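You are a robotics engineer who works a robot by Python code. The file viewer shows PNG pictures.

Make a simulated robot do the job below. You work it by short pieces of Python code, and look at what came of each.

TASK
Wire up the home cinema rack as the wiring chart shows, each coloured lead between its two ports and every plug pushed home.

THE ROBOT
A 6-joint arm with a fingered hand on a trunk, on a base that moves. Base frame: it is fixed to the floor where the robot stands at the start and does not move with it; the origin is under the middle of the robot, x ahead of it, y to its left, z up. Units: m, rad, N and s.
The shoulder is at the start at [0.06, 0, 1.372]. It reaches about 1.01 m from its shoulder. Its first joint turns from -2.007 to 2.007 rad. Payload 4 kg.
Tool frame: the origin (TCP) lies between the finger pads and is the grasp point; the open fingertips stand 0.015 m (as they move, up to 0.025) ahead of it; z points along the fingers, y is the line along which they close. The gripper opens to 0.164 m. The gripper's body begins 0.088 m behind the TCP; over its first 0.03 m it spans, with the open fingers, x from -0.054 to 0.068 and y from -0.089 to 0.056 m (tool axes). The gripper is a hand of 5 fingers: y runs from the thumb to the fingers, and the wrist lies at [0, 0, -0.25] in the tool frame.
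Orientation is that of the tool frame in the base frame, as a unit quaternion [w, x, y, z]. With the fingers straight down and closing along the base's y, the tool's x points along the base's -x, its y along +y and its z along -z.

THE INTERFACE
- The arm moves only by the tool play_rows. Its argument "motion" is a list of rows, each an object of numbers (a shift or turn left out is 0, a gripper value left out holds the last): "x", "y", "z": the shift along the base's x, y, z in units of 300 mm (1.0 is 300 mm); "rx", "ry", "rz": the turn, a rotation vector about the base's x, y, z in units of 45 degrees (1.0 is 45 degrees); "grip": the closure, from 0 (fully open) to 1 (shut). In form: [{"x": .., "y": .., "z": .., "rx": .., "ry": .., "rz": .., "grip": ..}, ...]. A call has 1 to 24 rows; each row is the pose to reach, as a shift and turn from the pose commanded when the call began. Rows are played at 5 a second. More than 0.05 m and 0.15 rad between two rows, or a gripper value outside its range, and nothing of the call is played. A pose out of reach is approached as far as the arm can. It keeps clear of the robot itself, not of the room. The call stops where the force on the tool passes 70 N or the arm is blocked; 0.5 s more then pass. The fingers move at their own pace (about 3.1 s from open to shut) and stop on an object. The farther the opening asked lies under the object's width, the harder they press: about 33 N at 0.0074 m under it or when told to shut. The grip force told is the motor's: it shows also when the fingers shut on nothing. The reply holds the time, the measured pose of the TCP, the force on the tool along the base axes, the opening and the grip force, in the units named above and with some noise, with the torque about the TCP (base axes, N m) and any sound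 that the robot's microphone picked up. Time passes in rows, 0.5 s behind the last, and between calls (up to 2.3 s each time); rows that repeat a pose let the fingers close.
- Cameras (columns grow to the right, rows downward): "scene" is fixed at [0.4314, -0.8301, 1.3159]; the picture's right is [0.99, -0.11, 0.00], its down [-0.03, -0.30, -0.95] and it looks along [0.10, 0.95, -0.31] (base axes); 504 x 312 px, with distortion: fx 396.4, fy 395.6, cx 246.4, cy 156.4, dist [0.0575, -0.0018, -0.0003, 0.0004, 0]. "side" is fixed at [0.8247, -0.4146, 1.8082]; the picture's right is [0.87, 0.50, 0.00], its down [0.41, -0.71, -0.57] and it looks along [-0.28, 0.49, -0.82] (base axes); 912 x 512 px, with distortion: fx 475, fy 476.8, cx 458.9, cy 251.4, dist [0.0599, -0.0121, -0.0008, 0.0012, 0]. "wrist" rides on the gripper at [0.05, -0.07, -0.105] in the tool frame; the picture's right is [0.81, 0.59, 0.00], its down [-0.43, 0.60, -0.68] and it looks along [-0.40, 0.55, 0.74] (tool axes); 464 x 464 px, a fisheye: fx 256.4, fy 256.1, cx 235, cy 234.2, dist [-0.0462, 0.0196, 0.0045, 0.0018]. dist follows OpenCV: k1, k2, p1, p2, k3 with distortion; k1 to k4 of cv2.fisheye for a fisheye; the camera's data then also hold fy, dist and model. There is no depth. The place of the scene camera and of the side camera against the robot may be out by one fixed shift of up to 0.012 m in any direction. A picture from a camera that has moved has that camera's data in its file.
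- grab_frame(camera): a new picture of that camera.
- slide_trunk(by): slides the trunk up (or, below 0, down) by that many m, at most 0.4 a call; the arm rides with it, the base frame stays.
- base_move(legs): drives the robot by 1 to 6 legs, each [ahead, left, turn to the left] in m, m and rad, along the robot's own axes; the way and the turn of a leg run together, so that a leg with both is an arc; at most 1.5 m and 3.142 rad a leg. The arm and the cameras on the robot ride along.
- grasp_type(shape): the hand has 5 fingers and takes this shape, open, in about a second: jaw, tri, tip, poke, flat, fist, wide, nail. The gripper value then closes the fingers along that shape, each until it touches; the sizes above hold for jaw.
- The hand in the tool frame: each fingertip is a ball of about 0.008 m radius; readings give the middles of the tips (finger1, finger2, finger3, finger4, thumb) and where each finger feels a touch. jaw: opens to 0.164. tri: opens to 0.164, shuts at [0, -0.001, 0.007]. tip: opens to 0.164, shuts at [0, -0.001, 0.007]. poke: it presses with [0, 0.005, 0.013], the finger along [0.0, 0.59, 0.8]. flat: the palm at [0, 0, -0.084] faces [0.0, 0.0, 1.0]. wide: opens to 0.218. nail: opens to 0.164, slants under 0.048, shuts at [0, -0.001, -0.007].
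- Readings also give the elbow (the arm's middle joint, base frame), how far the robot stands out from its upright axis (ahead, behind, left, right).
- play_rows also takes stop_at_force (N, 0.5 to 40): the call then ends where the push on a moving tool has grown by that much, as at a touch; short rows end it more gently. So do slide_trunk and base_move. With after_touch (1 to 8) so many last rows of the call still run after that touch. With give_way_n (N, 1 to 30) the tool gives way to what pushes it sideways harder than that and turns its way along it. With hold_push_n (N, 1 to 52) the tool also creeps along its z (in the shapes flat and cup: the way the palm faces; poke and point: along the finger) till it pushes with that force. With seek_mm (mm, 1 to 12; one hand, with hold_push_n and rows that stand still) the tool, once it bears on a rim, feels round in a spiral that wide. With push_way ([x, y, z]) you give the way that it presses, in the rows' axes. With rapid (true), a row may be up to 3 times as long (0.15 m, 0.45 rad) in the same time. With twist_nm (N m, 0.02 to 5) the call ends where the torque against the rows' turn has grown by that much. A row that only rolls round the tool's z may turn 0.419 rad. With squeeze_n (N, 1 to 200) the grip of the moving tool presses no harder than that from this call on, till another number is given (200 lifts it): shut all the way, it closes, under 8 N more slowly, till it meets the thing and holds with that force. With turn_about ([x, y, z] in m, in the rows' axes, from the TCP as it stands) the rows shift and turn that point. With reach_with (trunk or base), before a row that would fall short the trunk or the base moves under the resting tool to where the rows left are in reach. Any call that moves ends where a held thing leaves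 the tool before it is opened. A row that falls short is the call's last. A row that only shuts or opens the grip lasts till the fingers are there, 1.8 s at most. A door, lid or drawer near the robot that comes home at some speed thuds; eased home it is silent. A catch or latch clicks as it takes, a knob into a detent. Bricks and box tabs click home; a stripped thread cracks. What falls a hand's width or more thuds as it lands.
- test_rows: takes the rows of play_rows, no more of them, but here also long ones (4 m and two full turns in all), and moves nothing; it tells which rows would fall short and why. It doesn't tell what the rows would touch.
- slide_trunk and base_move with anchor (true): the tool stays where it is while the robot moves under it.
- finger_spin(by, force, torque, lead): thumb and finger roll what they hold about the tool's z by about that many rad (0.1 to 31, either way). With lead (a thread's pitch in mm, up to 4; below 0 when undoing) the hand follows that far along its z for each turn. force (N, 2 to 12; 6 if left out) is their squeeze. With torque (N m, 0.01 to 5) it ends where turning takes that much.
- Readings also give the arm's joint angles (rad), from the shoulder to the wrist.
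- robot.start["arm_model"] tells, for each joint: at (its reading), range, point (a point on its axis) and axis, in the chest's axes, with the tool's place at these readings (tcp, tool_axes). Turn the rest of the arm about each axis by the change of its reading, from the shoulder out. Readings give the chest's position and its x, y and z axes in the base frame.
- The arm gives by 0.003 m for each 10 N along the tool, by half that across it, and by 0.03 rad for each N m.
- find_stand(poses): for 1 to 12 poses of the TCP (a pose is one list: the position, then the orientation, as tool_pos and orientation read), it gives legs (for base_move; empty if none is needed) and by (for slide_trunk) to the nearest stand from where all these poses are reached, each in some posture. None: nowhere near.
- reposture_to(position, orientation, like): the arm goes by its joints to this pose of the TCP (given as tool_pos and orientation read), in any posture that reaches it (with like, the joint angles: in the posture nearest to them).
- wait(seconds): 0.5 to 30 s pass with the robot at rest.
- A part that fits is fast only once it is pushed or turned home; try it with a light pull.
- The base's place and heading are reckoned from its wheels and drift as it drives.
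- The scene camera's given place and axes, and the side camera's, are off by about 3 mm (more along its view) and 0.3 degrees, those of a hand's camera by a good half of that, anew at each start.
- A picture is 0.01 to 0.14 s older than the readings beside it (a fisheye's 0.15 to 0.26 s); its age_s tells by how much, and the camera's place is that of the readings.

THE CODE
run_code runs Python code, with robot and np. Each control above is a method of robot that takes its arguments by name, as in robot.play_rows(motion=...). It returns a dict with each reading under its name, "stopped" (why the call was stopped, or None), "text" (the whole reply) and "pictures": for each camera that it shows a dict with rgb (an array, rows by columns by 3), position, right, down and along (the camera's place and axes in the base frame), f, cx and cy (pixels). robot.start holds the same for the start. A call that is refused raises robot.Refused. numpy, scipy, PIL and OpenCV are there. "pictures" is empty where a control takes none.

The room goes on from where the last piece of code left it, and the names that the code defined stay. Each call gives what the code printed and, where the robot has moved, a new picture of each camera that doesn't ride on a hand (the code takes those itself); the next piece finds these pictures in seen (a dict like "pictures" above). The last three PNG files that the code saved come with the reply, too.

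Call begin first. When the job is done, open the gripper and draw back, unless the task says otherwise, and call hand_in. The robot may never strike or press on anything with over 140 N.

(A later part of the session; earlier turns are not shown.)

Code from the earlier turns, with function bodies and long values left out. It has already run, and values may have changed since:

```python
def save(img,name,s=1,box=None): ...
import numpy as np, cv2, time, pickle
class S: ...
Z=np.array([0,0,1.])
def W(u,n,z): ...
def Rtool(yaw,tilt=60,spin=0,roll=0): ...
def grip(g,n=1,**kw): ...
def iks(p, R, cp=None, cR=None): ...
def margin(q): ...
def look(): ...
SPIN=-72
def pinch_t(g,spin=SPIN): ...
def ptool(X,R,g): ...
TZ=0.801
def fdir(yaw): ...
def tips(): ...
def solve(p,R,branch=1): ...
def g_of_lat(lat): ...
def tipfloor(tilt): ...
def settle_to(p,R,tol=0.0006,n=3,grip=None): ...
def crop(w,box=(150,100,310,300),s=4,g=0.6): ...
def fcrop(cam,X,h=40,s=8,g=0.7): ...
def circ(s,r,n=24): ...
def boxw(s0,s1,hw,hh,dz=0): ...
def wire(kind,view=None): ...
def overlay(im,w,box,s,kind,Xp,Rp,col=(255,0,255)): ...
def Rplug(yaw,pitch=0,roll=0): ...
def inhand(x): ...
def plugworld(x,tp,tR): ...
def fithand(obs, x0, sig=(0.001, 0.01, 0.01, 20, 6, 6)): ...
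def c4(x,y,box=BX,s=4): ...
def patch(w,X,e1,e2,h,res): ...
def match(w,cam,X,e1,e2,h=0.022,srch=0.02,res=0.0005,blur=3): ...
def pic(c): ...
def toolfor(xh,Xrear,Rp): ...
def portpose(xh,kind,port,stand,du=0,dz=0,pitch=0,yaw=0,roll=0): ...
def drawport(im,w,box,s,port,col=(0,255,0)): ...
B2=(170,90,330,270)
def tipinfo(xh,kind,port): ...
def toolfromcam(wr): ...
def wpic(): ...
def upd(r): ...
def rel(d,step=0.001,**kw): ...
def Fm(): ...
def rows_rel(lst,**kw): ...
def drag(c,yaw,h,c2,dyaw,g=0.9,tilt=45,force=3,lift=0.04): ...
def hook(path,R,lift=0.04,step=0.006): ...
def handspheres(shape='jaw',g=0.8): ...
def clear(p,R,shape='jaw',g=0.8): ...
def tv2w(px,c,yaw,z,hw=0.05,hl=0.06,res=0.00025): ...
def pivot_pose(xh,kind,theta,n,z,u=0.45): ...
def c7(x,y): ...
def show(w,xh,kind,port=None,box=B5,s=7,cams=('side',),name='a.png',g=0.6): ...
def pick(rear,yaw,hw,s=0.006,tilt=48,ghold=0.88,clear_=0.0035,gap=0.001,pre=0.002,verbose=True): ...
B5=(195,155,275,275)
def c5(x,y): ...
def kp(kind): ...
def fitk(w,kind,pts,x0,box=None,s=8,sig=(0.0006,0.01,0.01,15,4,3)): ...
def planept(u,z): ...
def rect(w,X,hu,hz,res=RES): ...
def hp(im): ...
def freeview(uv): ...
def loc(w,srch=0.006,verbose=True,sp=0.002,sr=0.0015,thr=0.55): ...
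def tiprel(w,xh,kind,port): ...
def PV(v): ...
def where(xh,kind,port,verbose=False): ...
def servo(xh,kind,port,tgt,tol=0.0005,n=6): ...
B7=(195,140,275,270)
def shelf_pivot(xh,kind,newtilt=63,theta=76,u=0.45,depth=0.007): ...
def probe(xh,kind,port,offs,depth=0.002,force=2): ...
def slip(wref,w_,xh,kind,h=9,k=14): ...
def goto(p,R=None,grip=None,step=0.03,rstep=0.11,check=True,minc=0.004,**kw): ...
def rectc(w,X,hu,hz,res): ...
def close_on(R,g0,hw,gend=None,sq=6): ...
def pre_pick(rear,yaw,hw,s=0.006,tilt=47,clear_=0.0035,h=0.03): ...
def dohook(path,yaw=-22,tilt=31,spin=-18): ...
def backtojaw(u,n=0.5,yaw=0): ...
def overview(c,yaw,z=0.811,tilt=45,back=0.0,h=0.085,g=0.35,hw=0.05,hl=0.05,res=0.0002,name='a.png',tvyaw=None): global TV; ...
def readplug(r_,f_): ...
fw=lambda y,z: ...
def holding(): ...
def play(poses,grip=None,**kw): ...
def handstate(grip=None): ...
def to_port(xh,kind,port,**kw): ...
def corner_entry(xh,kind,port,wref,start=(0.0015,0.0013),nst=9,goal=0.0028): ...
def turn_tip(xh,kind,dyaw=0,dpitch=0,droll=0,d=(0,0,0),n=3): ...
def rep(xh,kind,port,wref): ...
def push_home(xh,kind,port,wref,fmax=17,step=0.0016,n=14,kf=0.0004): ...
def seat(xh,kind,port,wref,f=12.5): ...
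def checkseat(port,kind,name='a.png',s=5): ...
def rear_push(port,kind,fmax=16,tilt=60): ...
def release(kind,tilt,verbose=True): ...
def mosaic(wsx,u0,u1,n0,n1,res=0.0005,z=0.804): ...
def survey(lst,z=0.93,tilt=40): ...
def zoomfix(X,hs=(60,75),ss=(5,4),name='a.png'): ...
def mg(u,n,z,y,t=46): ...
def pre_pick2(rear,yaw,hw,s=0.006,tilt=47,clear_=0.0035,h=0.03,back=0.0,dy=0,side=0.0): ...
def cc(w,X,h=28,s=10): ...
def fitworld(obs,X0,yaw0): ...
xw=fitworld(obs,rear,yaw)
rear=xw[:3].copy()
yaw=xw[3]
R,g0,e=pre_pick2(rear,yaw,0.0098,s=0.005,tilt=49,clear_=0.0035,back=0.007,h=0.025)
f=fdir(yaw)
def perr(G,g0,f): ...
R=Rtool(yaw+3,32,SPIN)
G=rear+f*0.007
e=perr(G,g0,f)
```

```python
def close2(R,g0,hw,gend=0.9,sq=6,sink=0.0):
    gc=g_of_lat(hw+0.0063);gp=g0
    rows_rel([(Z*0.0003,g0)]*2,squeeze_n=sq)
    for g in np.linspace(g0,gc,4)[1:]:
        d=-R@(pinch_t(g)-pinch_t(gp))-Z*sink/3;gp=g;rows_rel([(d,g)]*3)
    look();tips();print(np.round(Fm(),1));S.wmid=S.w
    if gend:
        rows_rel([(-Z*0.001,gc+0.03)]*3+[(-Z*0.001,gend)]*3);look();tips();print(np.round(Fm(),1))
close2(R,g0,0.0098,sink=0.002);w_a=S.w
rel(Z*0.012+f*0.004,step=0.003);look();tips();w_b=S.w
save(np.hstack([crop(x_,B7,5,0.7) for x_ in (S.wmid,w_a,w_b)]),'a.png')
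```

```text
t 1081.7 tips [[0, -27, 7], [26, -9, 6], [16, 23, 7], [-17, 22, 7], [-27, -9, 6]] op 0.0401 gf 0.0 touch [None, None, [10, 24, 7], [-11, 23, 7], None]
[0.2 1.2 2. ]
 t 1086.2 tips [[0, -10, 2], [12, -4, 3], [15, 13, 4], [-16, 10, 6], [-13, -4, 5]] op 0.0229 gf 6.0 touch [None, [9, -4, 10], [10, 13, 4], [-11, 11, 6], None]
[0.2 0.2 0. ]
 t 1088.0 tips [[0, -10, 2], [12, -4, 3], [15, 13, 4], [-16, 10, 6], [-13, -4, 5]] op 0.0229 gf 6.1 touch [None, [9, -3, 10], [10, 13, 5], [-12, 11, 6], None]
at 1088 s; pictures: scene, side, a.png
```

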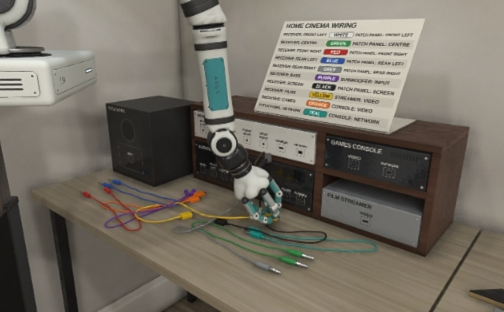

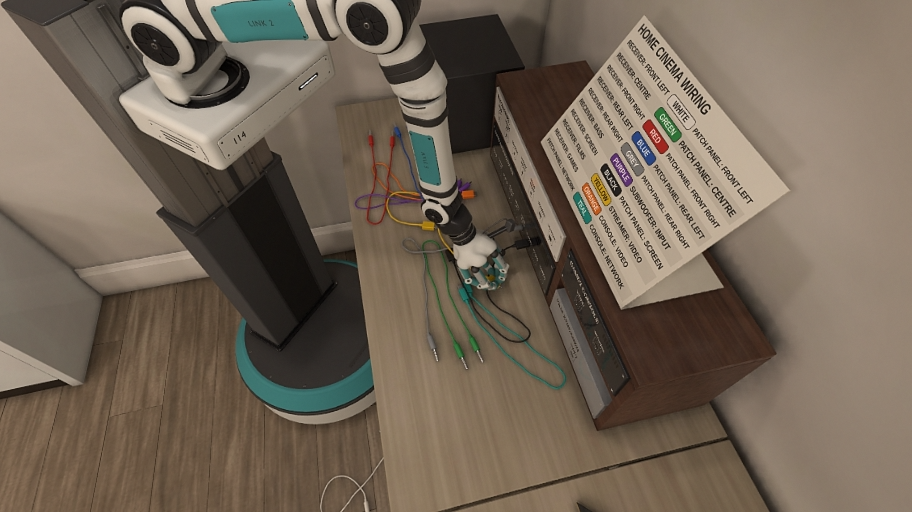

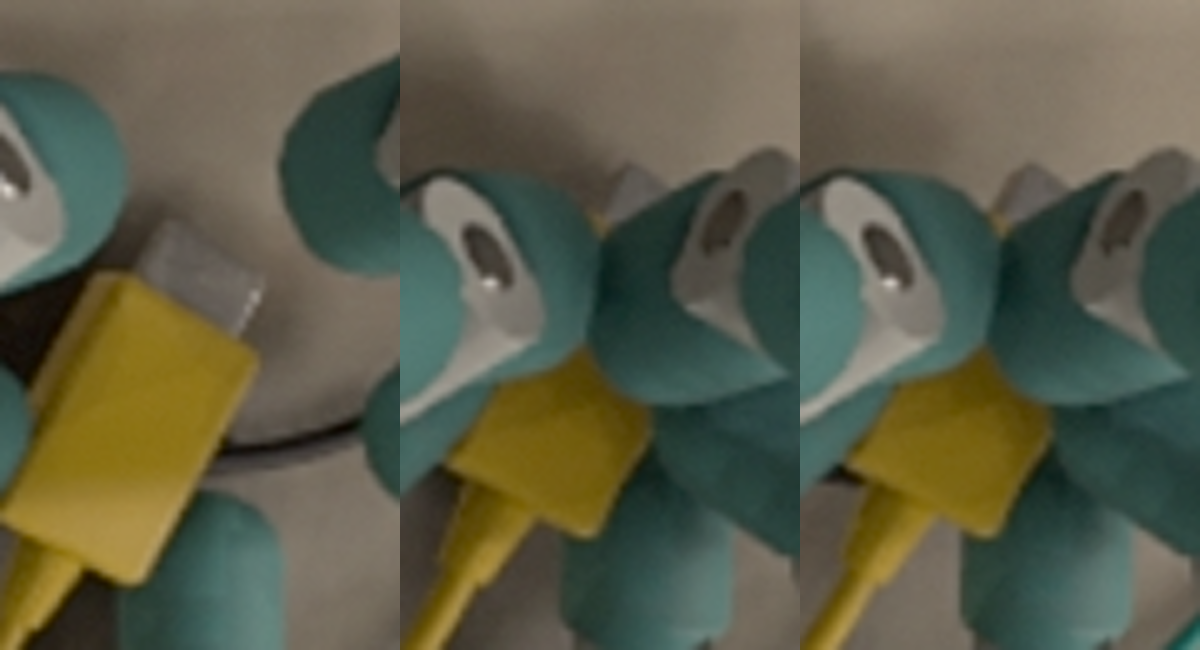

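```python
goto(W(0.30,0.545,0.855),Rtool(-25,44,SPIN),step=0.005,rstep=0.05);look();tips();w_a=S.w
grip(0.92,3,squeeze_n=9);look();tips();w_b=S.w
save(np.hstack([crop(x_,(170,130,300,300),5,0.7) for x_ in (w_a,w_b)]),'a.png')
a=pic('side');save(a['rgb'],'b.png',8,(440,210,560,330))
```

```text
t 1090.3 tips [[0, -10, 2], [12, -4, 3], [15, 13, 4], [-16, 10, 6], [-13, -4, 5]] op 0.0229 gf 5.9 touch [None, [9, -4, 9], [9, 13, 5], [-11, 11, 6], None]
 t 1091.5 tips [[0, -8, 2], [12, -4, 3], [16, 11, 5], [-17, 9, 6], [-11, -4, 3]] op 0.0215 gf 9.2 touch [None, [9, -2, 10], [11, 10, 5], [-10, 8, 6], None]
at 1092 s; pictures: scene, side, a.png, b.png
```

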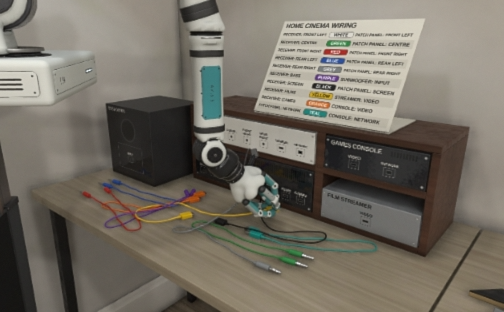

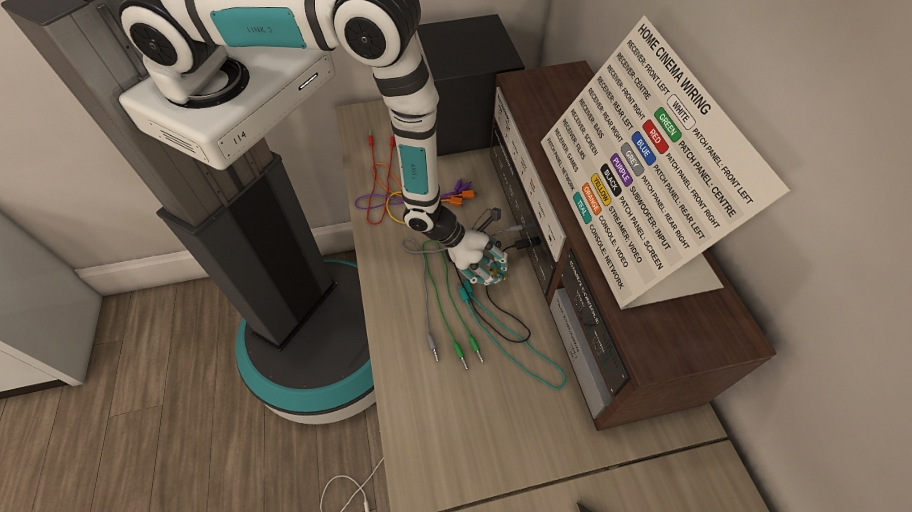

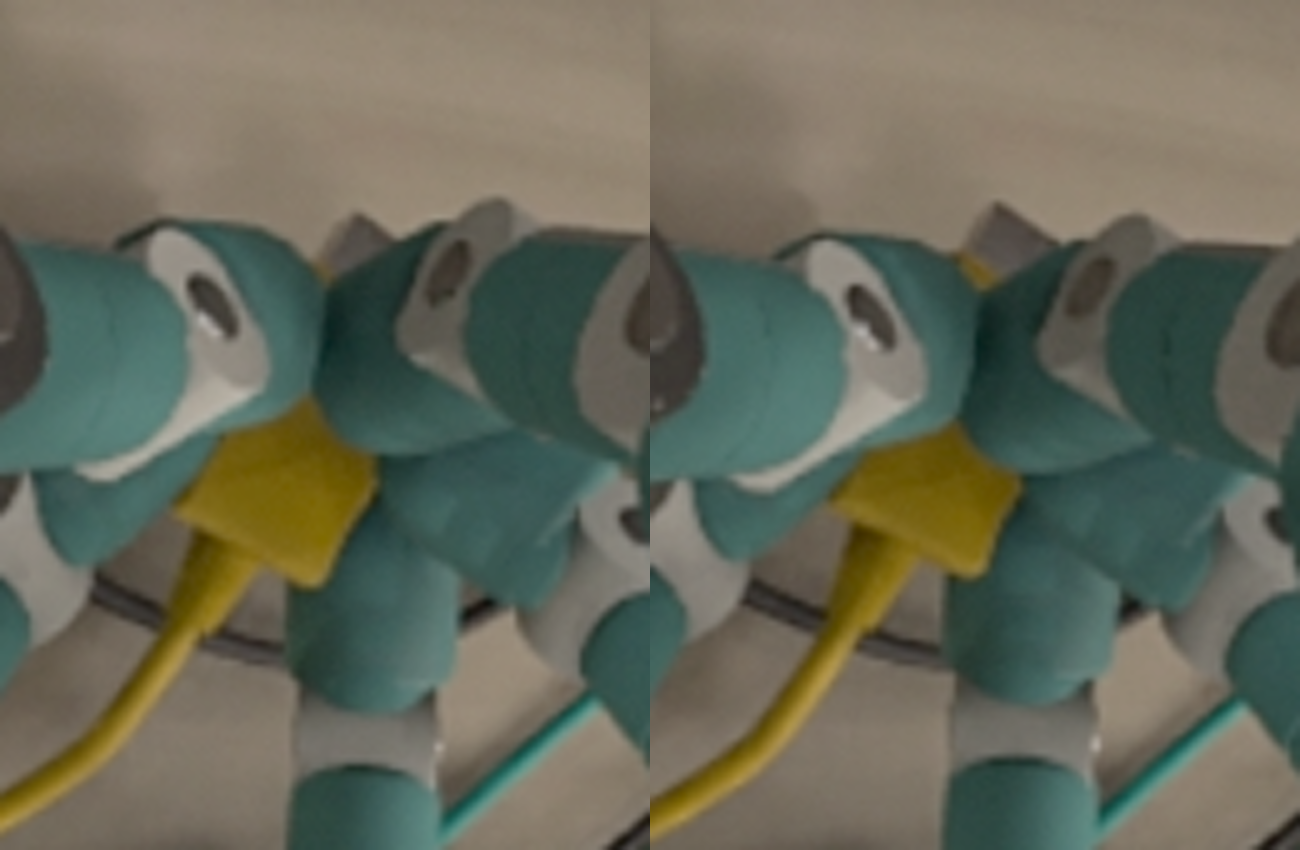

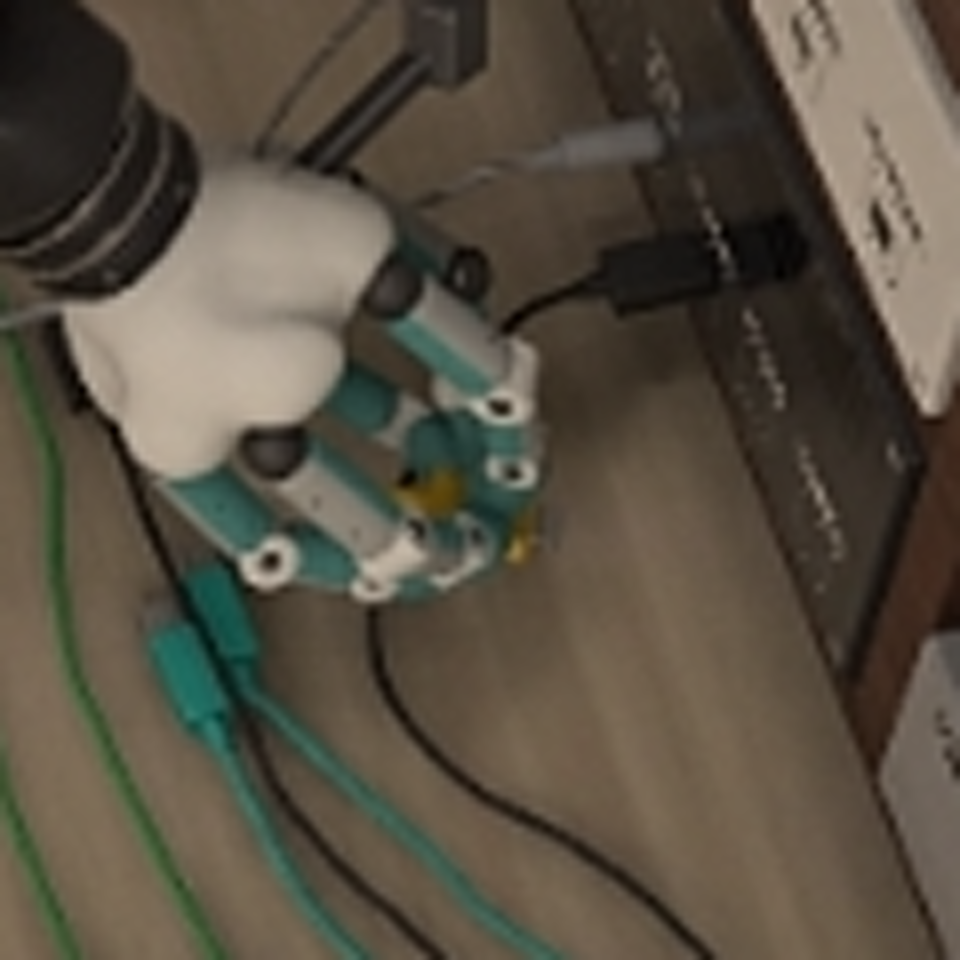

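```python
BX_=(170,130,300,300)
xh=fitk(w_b,'hdmi',dict(nTL=(345,203),nfront=(400,242),bTL=(308,255),rTL=(183,500),rTR=(331,577),right=(365,495),boot=(210,625,1.0)),[0,0.012,0,45,0,0],box=BX_,s=5)
print(xh)
show(w_b,xh,'hdmi',box=B7,s=6,cams=('side',))
for st_ in (0,-0.004,-0.009):
    p,R=portpose(xh,'hdmi','R_FILM',st_);print(st_,clear(p,R,'curl'),clear(p,R,'jaw',0.95))
```

```text
fit [-0.4 16.   0.4] [44.5  0.1  2.8] sd [0.4 0.6 0.9 1.3 0.5 1.6] res [ 0.3  0.7  0.3 -1.5 -0.   0.6  0.2  0.1 -0.1 -1.4 -1.5 -1.9 -0.7  0.4  0.  -0.   0.   0.9]
[-0.0004  0.016   0.0004 44.4727  0.0978  2.8428]
0 {'rack': np.float64(0.004), 'sub': np.float64(0.3438), 'table': np.float64(0.0347), 'wall': np.float64(0.661)} {'rack': np.float64(0.0052), 'sub': np.float64(0.3438), 'table': np.float64(0.0369), 'wall': np.float64(0.661)}
-0.004 {'rack': np.float64(-0.0), 'sub': np.float64(0.3437), 'table': np.float64(0.0347), 'wall': np.float64(0.661)} {'rack': np.float64(0.0012), 'sub': np.float64(0.3437), 'table': np.float64(0.0369), 'wall': np.float64(0.661)}
-0.009 {'rack': np.float64(-0.005), 'sub': np.float64(0.3437), 'table': np.float64(0.0347), 'wall': np.float64(0.661)} {'rack': np.float64(-0.0038), 'sub': np.float64(0.3437), 'table': np.float64(0.0369), 'wall': np.float64(0.661)}
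at 1092 s; pictures: a.png
```

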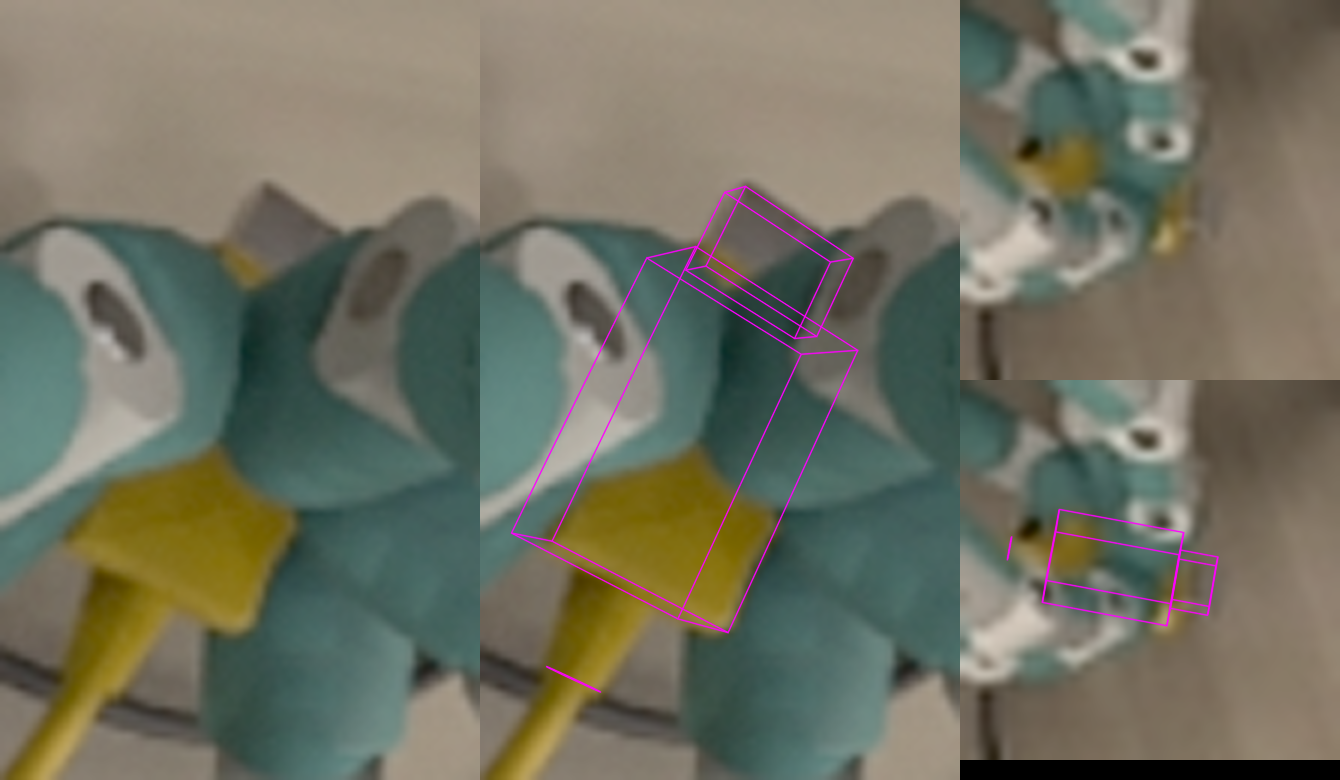

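```python
goto(W(0.29,0.55,0.855),Rtool(-12,52,SPIN),step=0.005,rstep=0.05);look();tips();w_a=S.w
grip(0.92,3,squeeze_n=12);look();tips();w_b=S.w
save(np.hstack([crop(x_,BX_,5,0.7) for x_ in (w_a,w_b)]),'a.png')
```

```text
t 1093.6 tips [[0, -8, 2], [12, -4, 3], [16, 11, 5], [-17, 9, 6], [-11, -4, 3]] op 0.0215 gf 8.6 touch [None, [9, -2, 8], [10, 10, 4], [-11, 8, 6], None]
 t 1094.8 tips [[0, -8, 0], [11, -4, 4], [14, 10, 5], [-16, 8, 5], [-11, -4, 2]] op 0.0218 gf 11.6 touch [None, [9, -2, 8], [10, 9, 5], [-12, 7, 4], None]
at 1095 s; pictures: scene, side, a.png
```

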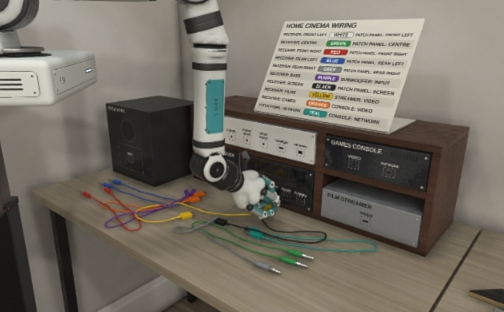

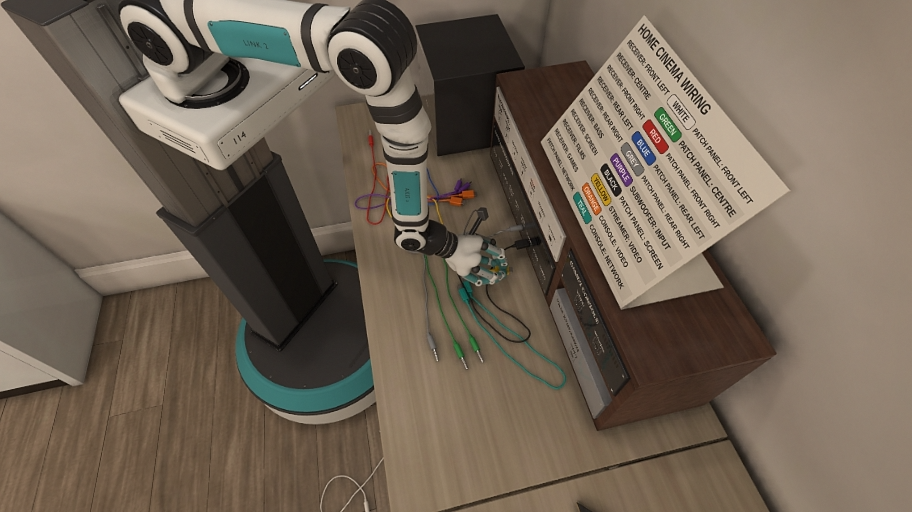

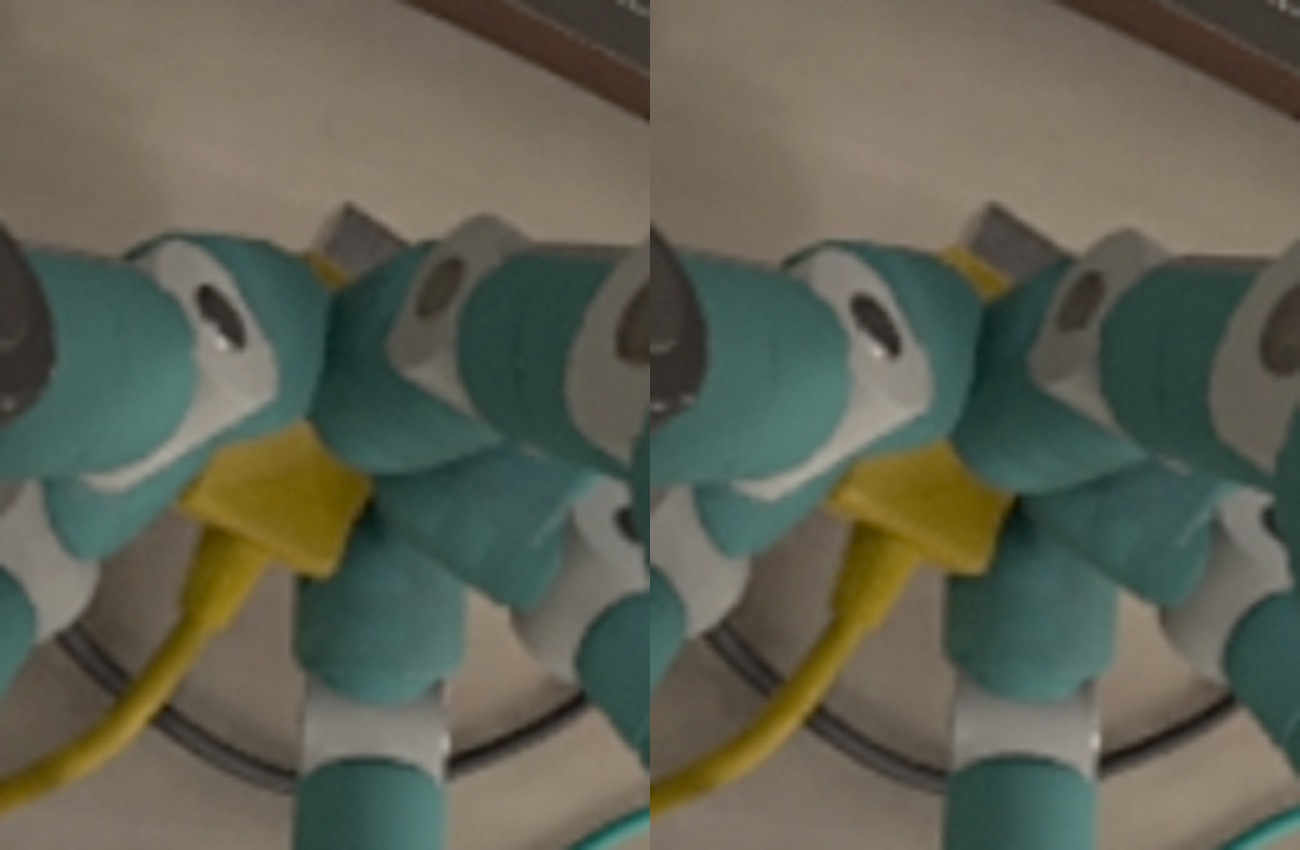

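```python
w_a=S.w
grip(0.92,3,squeeze_n=15);upd(robot.wait(seconds=1.5));look();tips();w_b=S.w
save(np.hstack([crop(x_,B5,8,0.7) for x_ in (w_b,w_a)]),'a.png')
```

```text
t 1097.5 tips [[0, -6, 0], [11, -4, 4], [15, 9, 5], [-16, 8, 5], [-11, -4, 2]] op 0.0216 gf 10.3 touch [None, None, [10, 8, 6], [-12, 7, 5], None]
at 1098 s; pictures: scene, side, a.png
```

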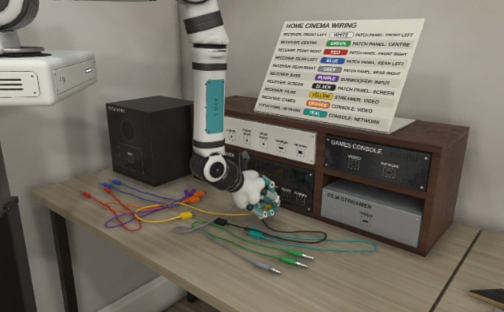

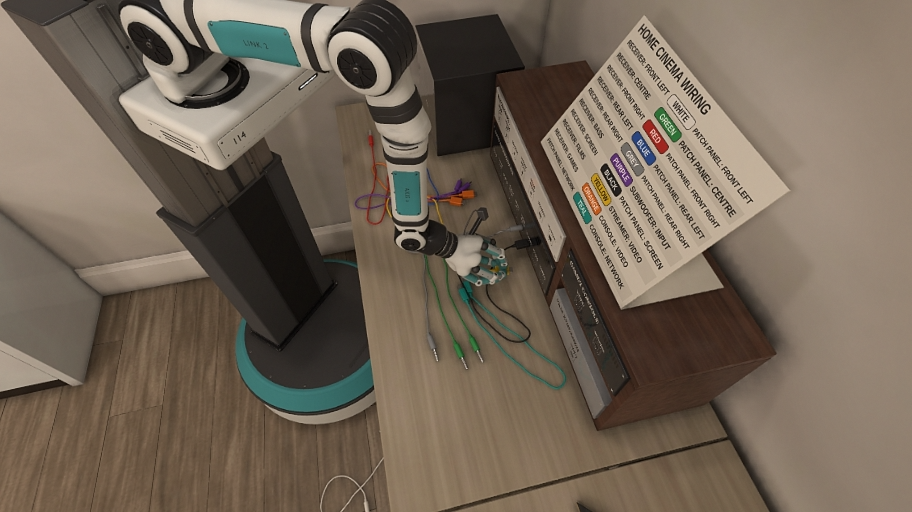

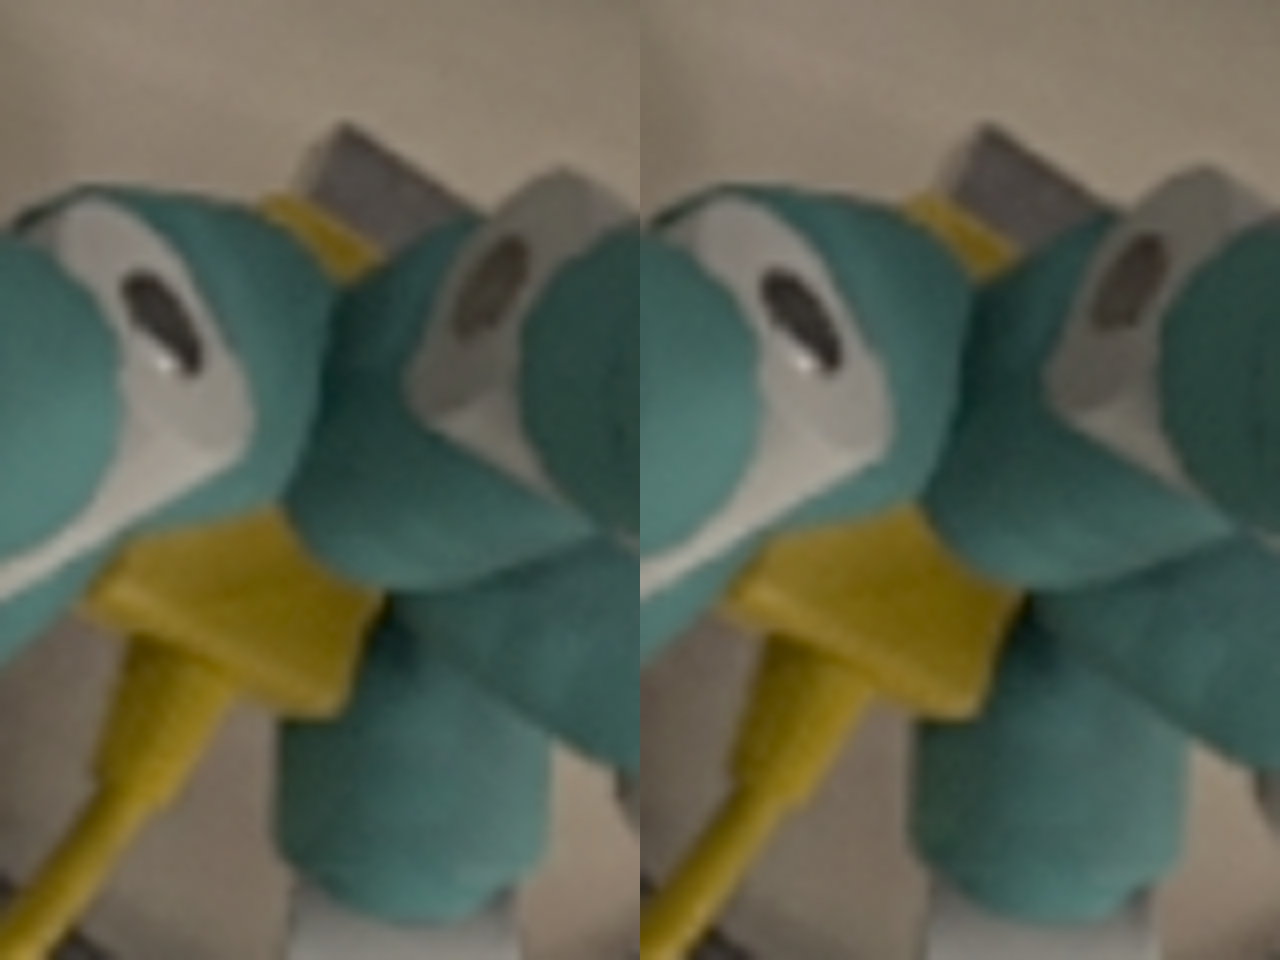

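```python
xh=fitk(w_b,'hdmi',dict(nTL=(345,121),nfront=(455,205),bTL=(282,194),sh=(375,256),rtop=(130,585),rTR=(347,705,0.8),rBL=(76,608,0.8),rbot=(270,705,0.8),right=(375,610),boot=(130,795,1.0)),xh)
show(w_b,xh,'hdmi',box=B7,s=6,cams=('side','scene'))
for st_ in (0,-0.004,-0.009):
    p,R=portpose(xh,'hdmi','R_FILM',st_);print(st_,clear(p,R,'curl')['rack'])
```

```text
fit [-0.3 14.5  0.2] [51.2 -0.   1.9] sd [0.4 0.6 0.8 1.  0.7 2.1] res [-1.1  1.3  0.6  0.2  0.6  0.2 -1.1  0.1  0.1 -4.  -3.1  0.3 -2.6  1.6 -2.2  0.2 -0.1 -0.   0.4 -0.  -0.3]
0 0.0094
-0.004 0.0054
-0.009 0.0004
at 1098 s; pictures: a.png
```

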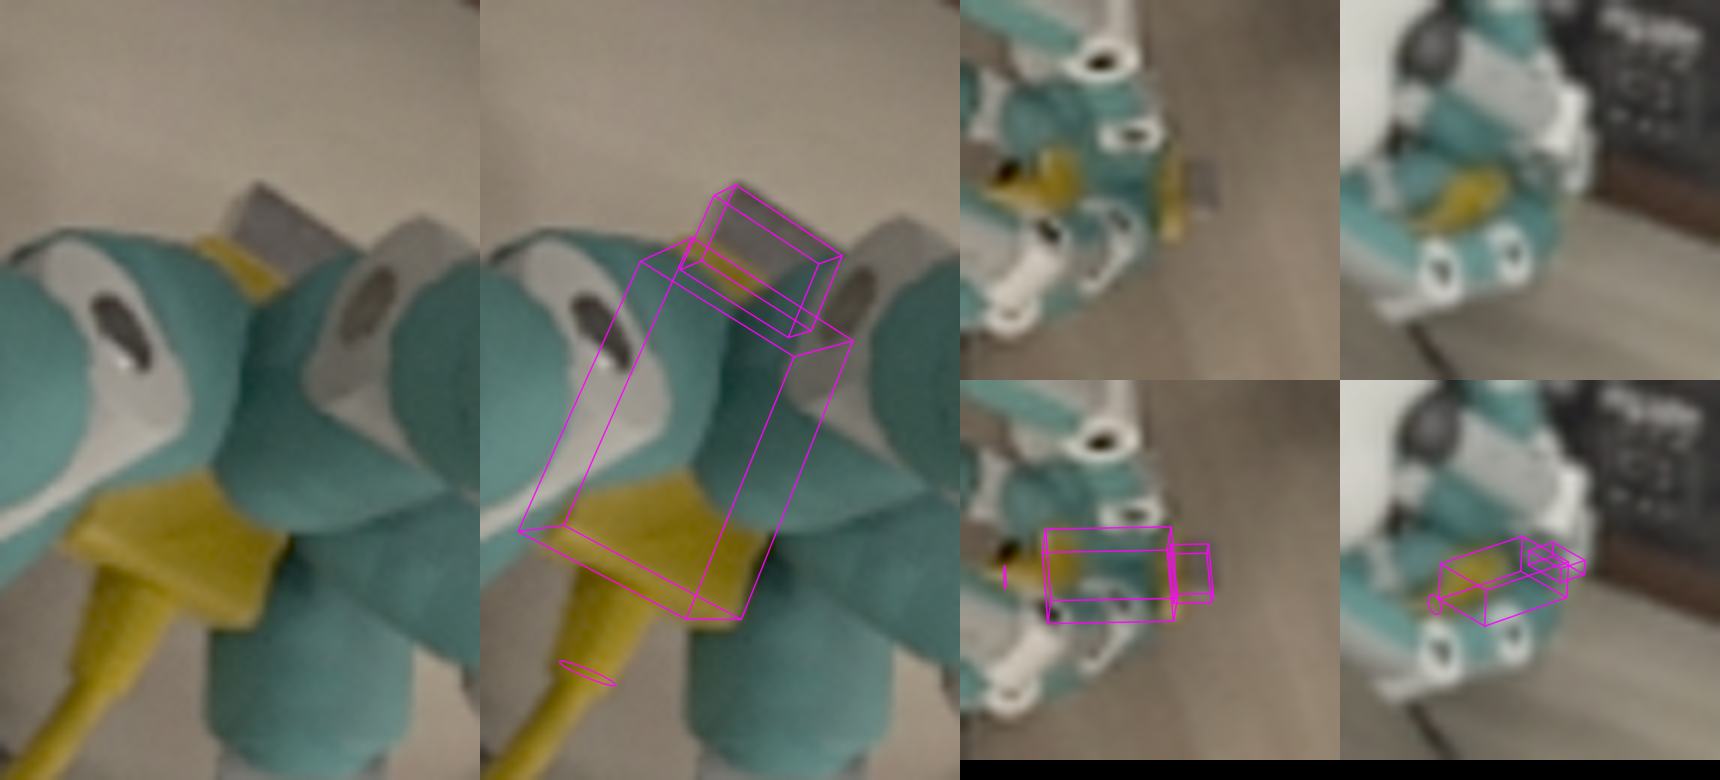

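```python
port='R_FILM';kind='hdmi';wref=w_b
p,R=portpose(xh,kind,port,0.008,pitch=4,yaw=-5);goto(p,R,step=0.008,rstep=0.05)
ok=corner_entry(xh,kind,port,wref);print(ok);tips()
show(S.wl,xh,kind,port,box=B7,s=6,cams=('side',))
```

```text
servo 3 [ 1.8 -3.7  1.8]
[ 3.1 -0.5  1.3] [-0.9 -4.5  0.7] slip 0.2 mm (side 0.1 px, ncc 0.98) 0.019
[ 2.8 -0.6  0.9] [ 0.1 -3.2  0.4] slip 0.3 mm (side 0.0 px, ncc 0.98) 0.0191
[ 2.  -0.9  0.1] [-0.3 -2.3  0.7] slip 0.6 mm (side 0.1 px, ncc 0.98) 0.0175
[ 1.6 -0.9  0.3] [ 0.6 -2.4  0.8] slip 0.7 mm (side 0.3 px, ncc 0.98) 0.0175
[ 1.3 -1.3  0.1] [-0.7 -0.8 -0.2] slip 1.1 mm (side 0.0 px, ncc 0.98) 0.0158
[ 0.6 -1.4 -0.7] [ 0.9 -1.7  1.7] slip 1.3 mm (side -1.2 px, ncc 0.98) 0.0148
[-0.4 -0.8 -0.8] [ 0.4 -3.1  1.4] slip 0.9 mm (side -1.2 px, ncc 0.96) 0.0143
[-1.4 -0.9 -0.8] [ 1.1 -2.2  1.5] slip 1.2 mm (side -2.2 px, ncc 0.96) 0.012
[-2.  -1.1 -1.1] [ 0.3 -0.9  0.8] slip 1.2 mm (side -3.6 px, ncc 0.93) 0.0091
False
 t 1116.7 tips [[0, -9, 5], [13, -3, 7], [16, 11, 9], [-17, 9, 8], [-12, -4, 7]] op 0.0091 gf 0.4 touch [None, None, [10, 10, 9], [-12, 9, 9], None]
at 1117 s; pictures: scene, side, a.png
```

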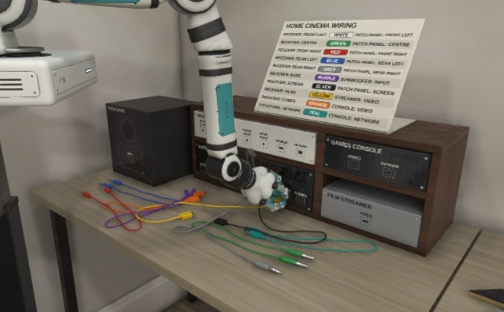

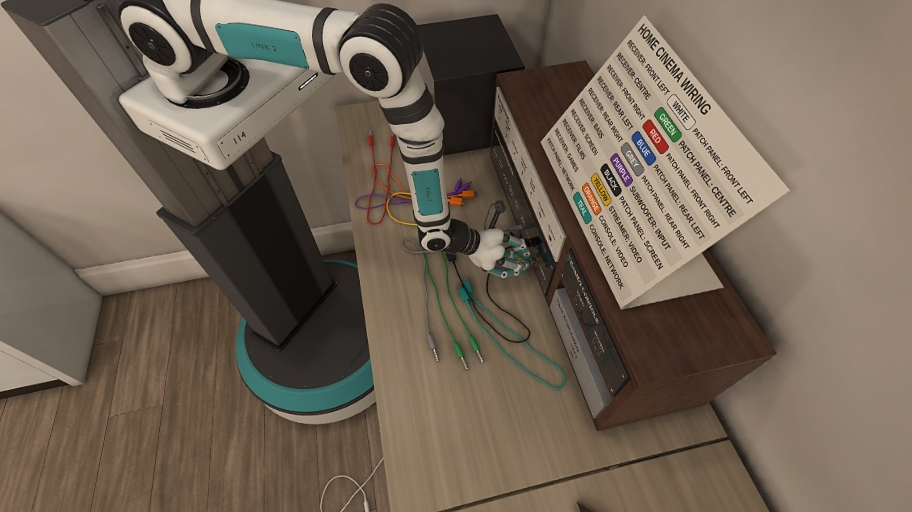

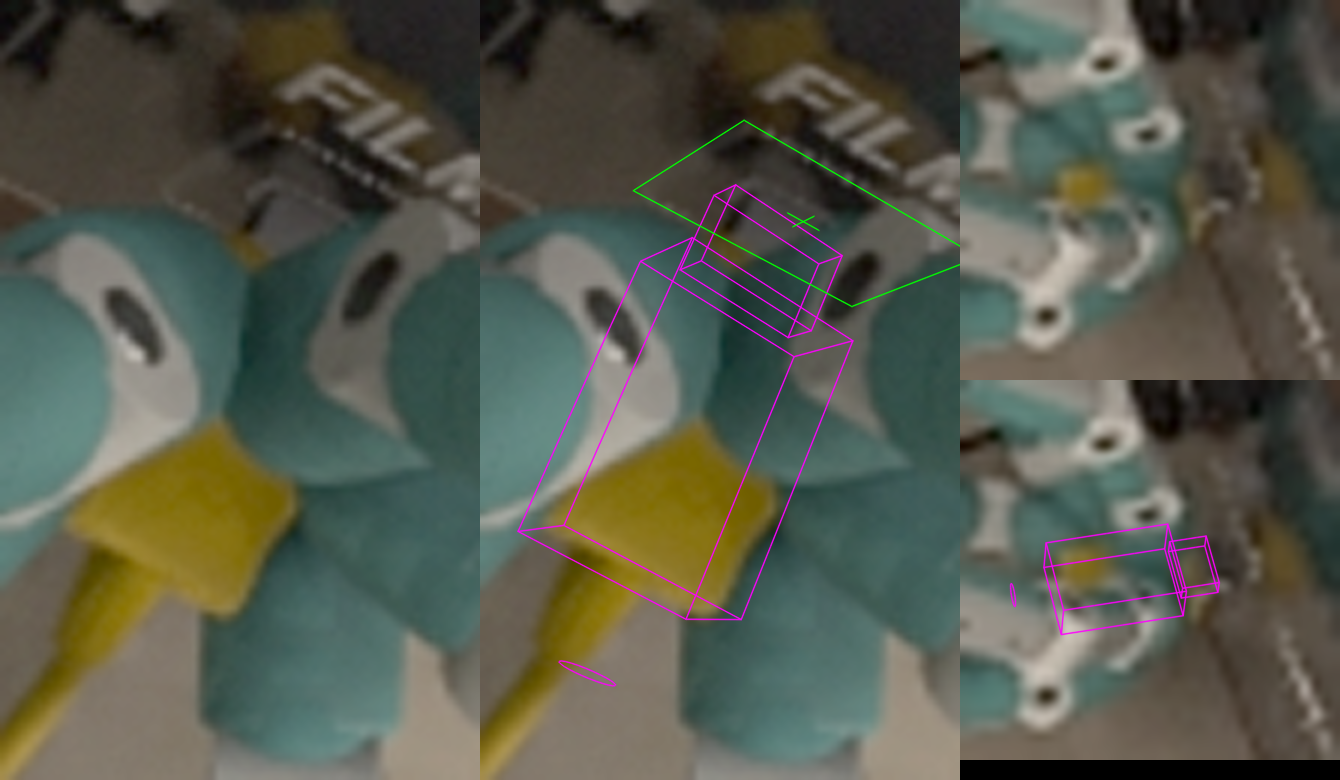

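```python
grip(1.0,3,squeeze_n=6);look();tips();grip(1.0,2,squeeze_n=9);e=rep(xh,kind,port,wref);tips()
show(S.wl,xh,kind,port,box=B5,s=8,cams=('side',))
```

```text
t 1118.1 tips [[1, -7, 5], [13, -3, 7], [16, 10, 8], [-16, 8, 9], [-11, -4, 6]] op 0.0097 gf 4.2 touch [None, None, [10, 10, 8], [-11, 7, 9], None]
[-1.6 -1.5 -1. ] F [ 1.1 -1.4  1.5] yaw -5.2 pitch 4.1 slip 1.7 mm (side -2.6 px, ncc 0.95) 0.0099
 t 1119.5 tips [[0, -5, 2], [12, -3, 7], [15, 9, 7], [-16, 8, 8], [-11, -3, 6]] op 0.0099 gf 8.9 touch [None, None, [10, 9, 8], [-11, 7, 8], None]
at 1119 s; pictures: scene, side, a.png
```

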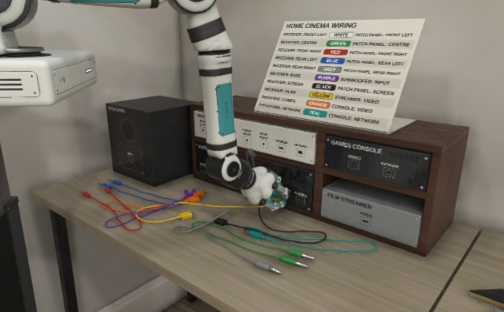

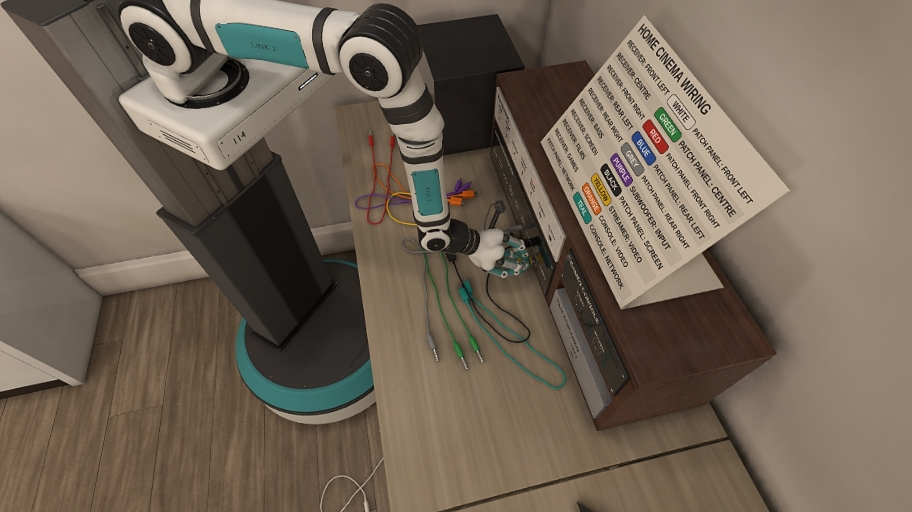

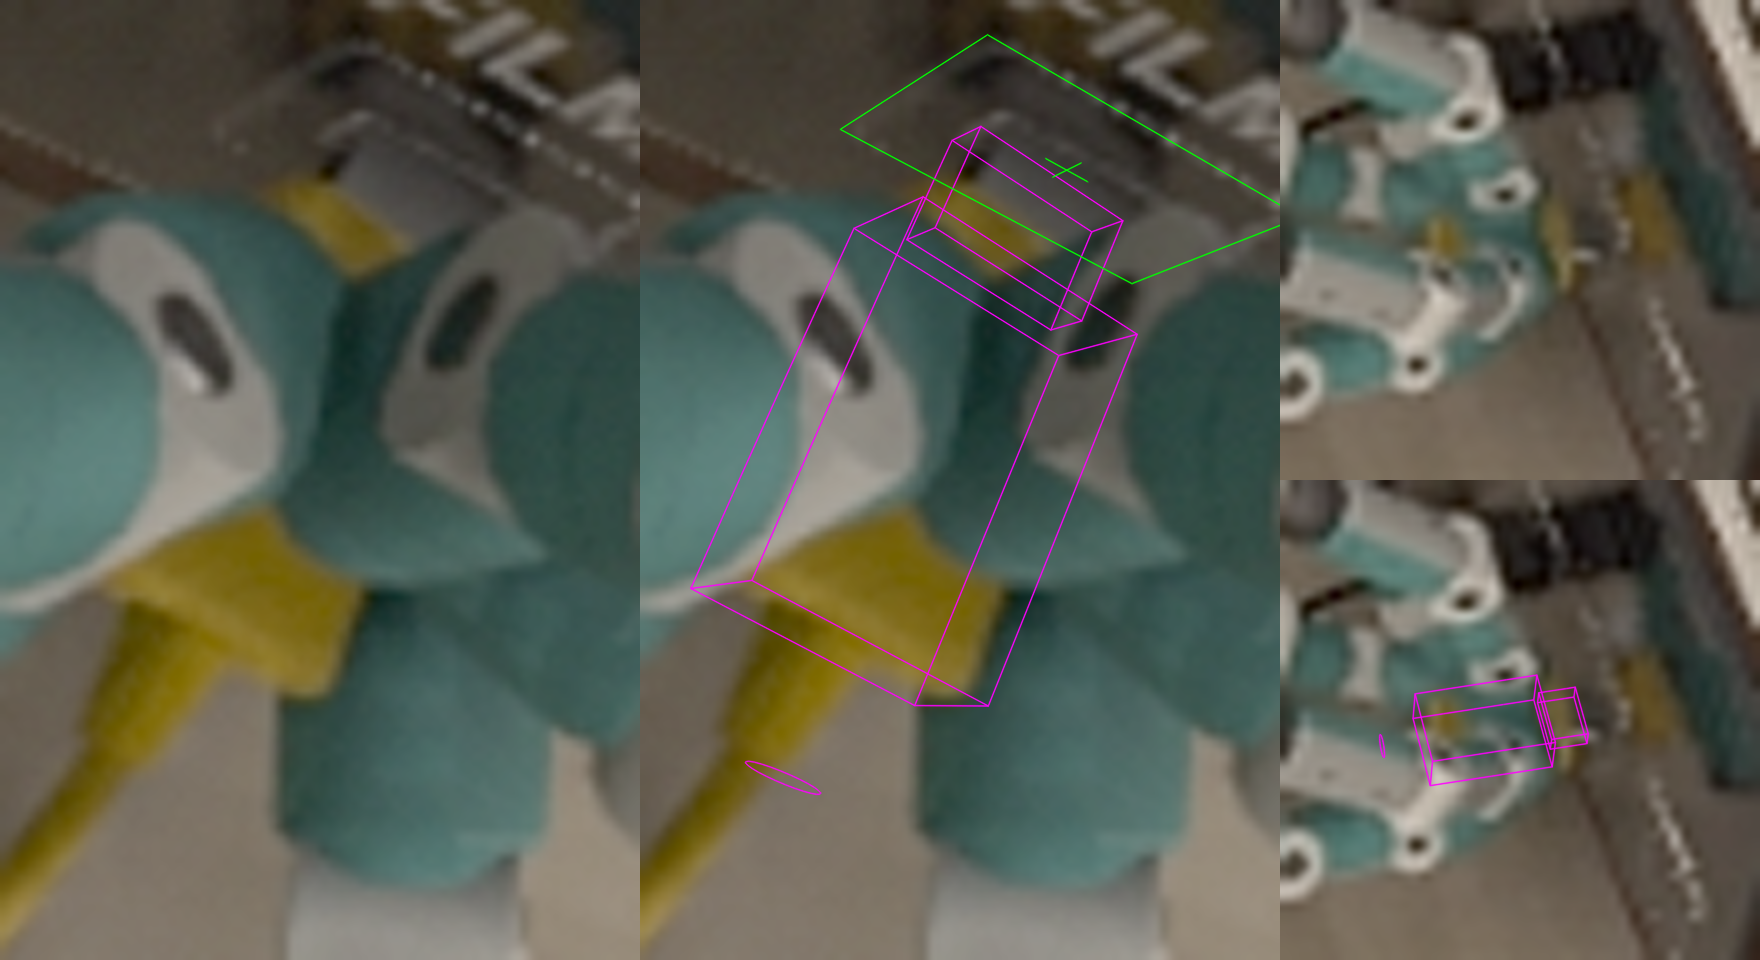

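```python
wref=S.w
xh=fitk(S.w,'hdmi',dict(bTL=(305,180),sh=(405,243),nleft=(345,160,1.0),rtop=(135,572),rTR=(334,685,0.8),rbot=(260,685,0.8),right=(358,610),boot=(118,755,1.0)),xh)
rep(xh,kind,port,wref)
for i in range(3):
    turn_tip(xh,kind,dyaw=1.7,dpitch=-1.2,d=(0.0001,0.0008,0.0002));rep(xh,kind,port,wref)
tips();show(S.wl,xh,kind,port,box=B5,s=6,cams=('side',))
```

```text
fit [-1.1 15.1  3.3] [45.7 -2.7  3.3] sd [0.4 0.6 0.9 1.6 0.9 2.6] res [-0.1 -0.3 -1.6  0.3  0.1 -1.   0.3  1.5 -1.9  0.3 -1.7 -1.4  0.1  0.3 -0.4 -0.7  0.5]
[-0.6  0.2  0.5] F [ 1.5 -1.8  1.6] yaw -7.7 pitch 9.6 slip 0.0 mm (side 0.0 px, ncc 0.99) 0.0099
[-1.   1.1  1. ] F [ 1.3 -4.3  1.1] yaw -6.0 pitch 8.3 slip -0.3 mm (side 0.2 px, ncc 0.97) 0.0099
[-1.1  1.2  0.6] F [ 0.8 -3.3  2. ] yaw -4.0 pitch 7.1 slip -0.1 mm (side 0.3 px, ncc 0.95) 0.0099
[-0.8  1.8  0.4] F [-0.4 -6.7  1.9] yaw -2.4 pitch 5.8 slip -0.4 mm (side 0.3 px, ncc 0.94) 0.0098
 t 1124.3 tips [[1, -5, 2], [12, -3, 7], [15, 9, 7], [-16, 8, 8], [-10, -2, 5]] op 0.0098 gf 9.1 touch [None, None, [10, 9, 8], [-12, 7, 8], None]
at 1124 s; pictures: scene, side, a.png
```

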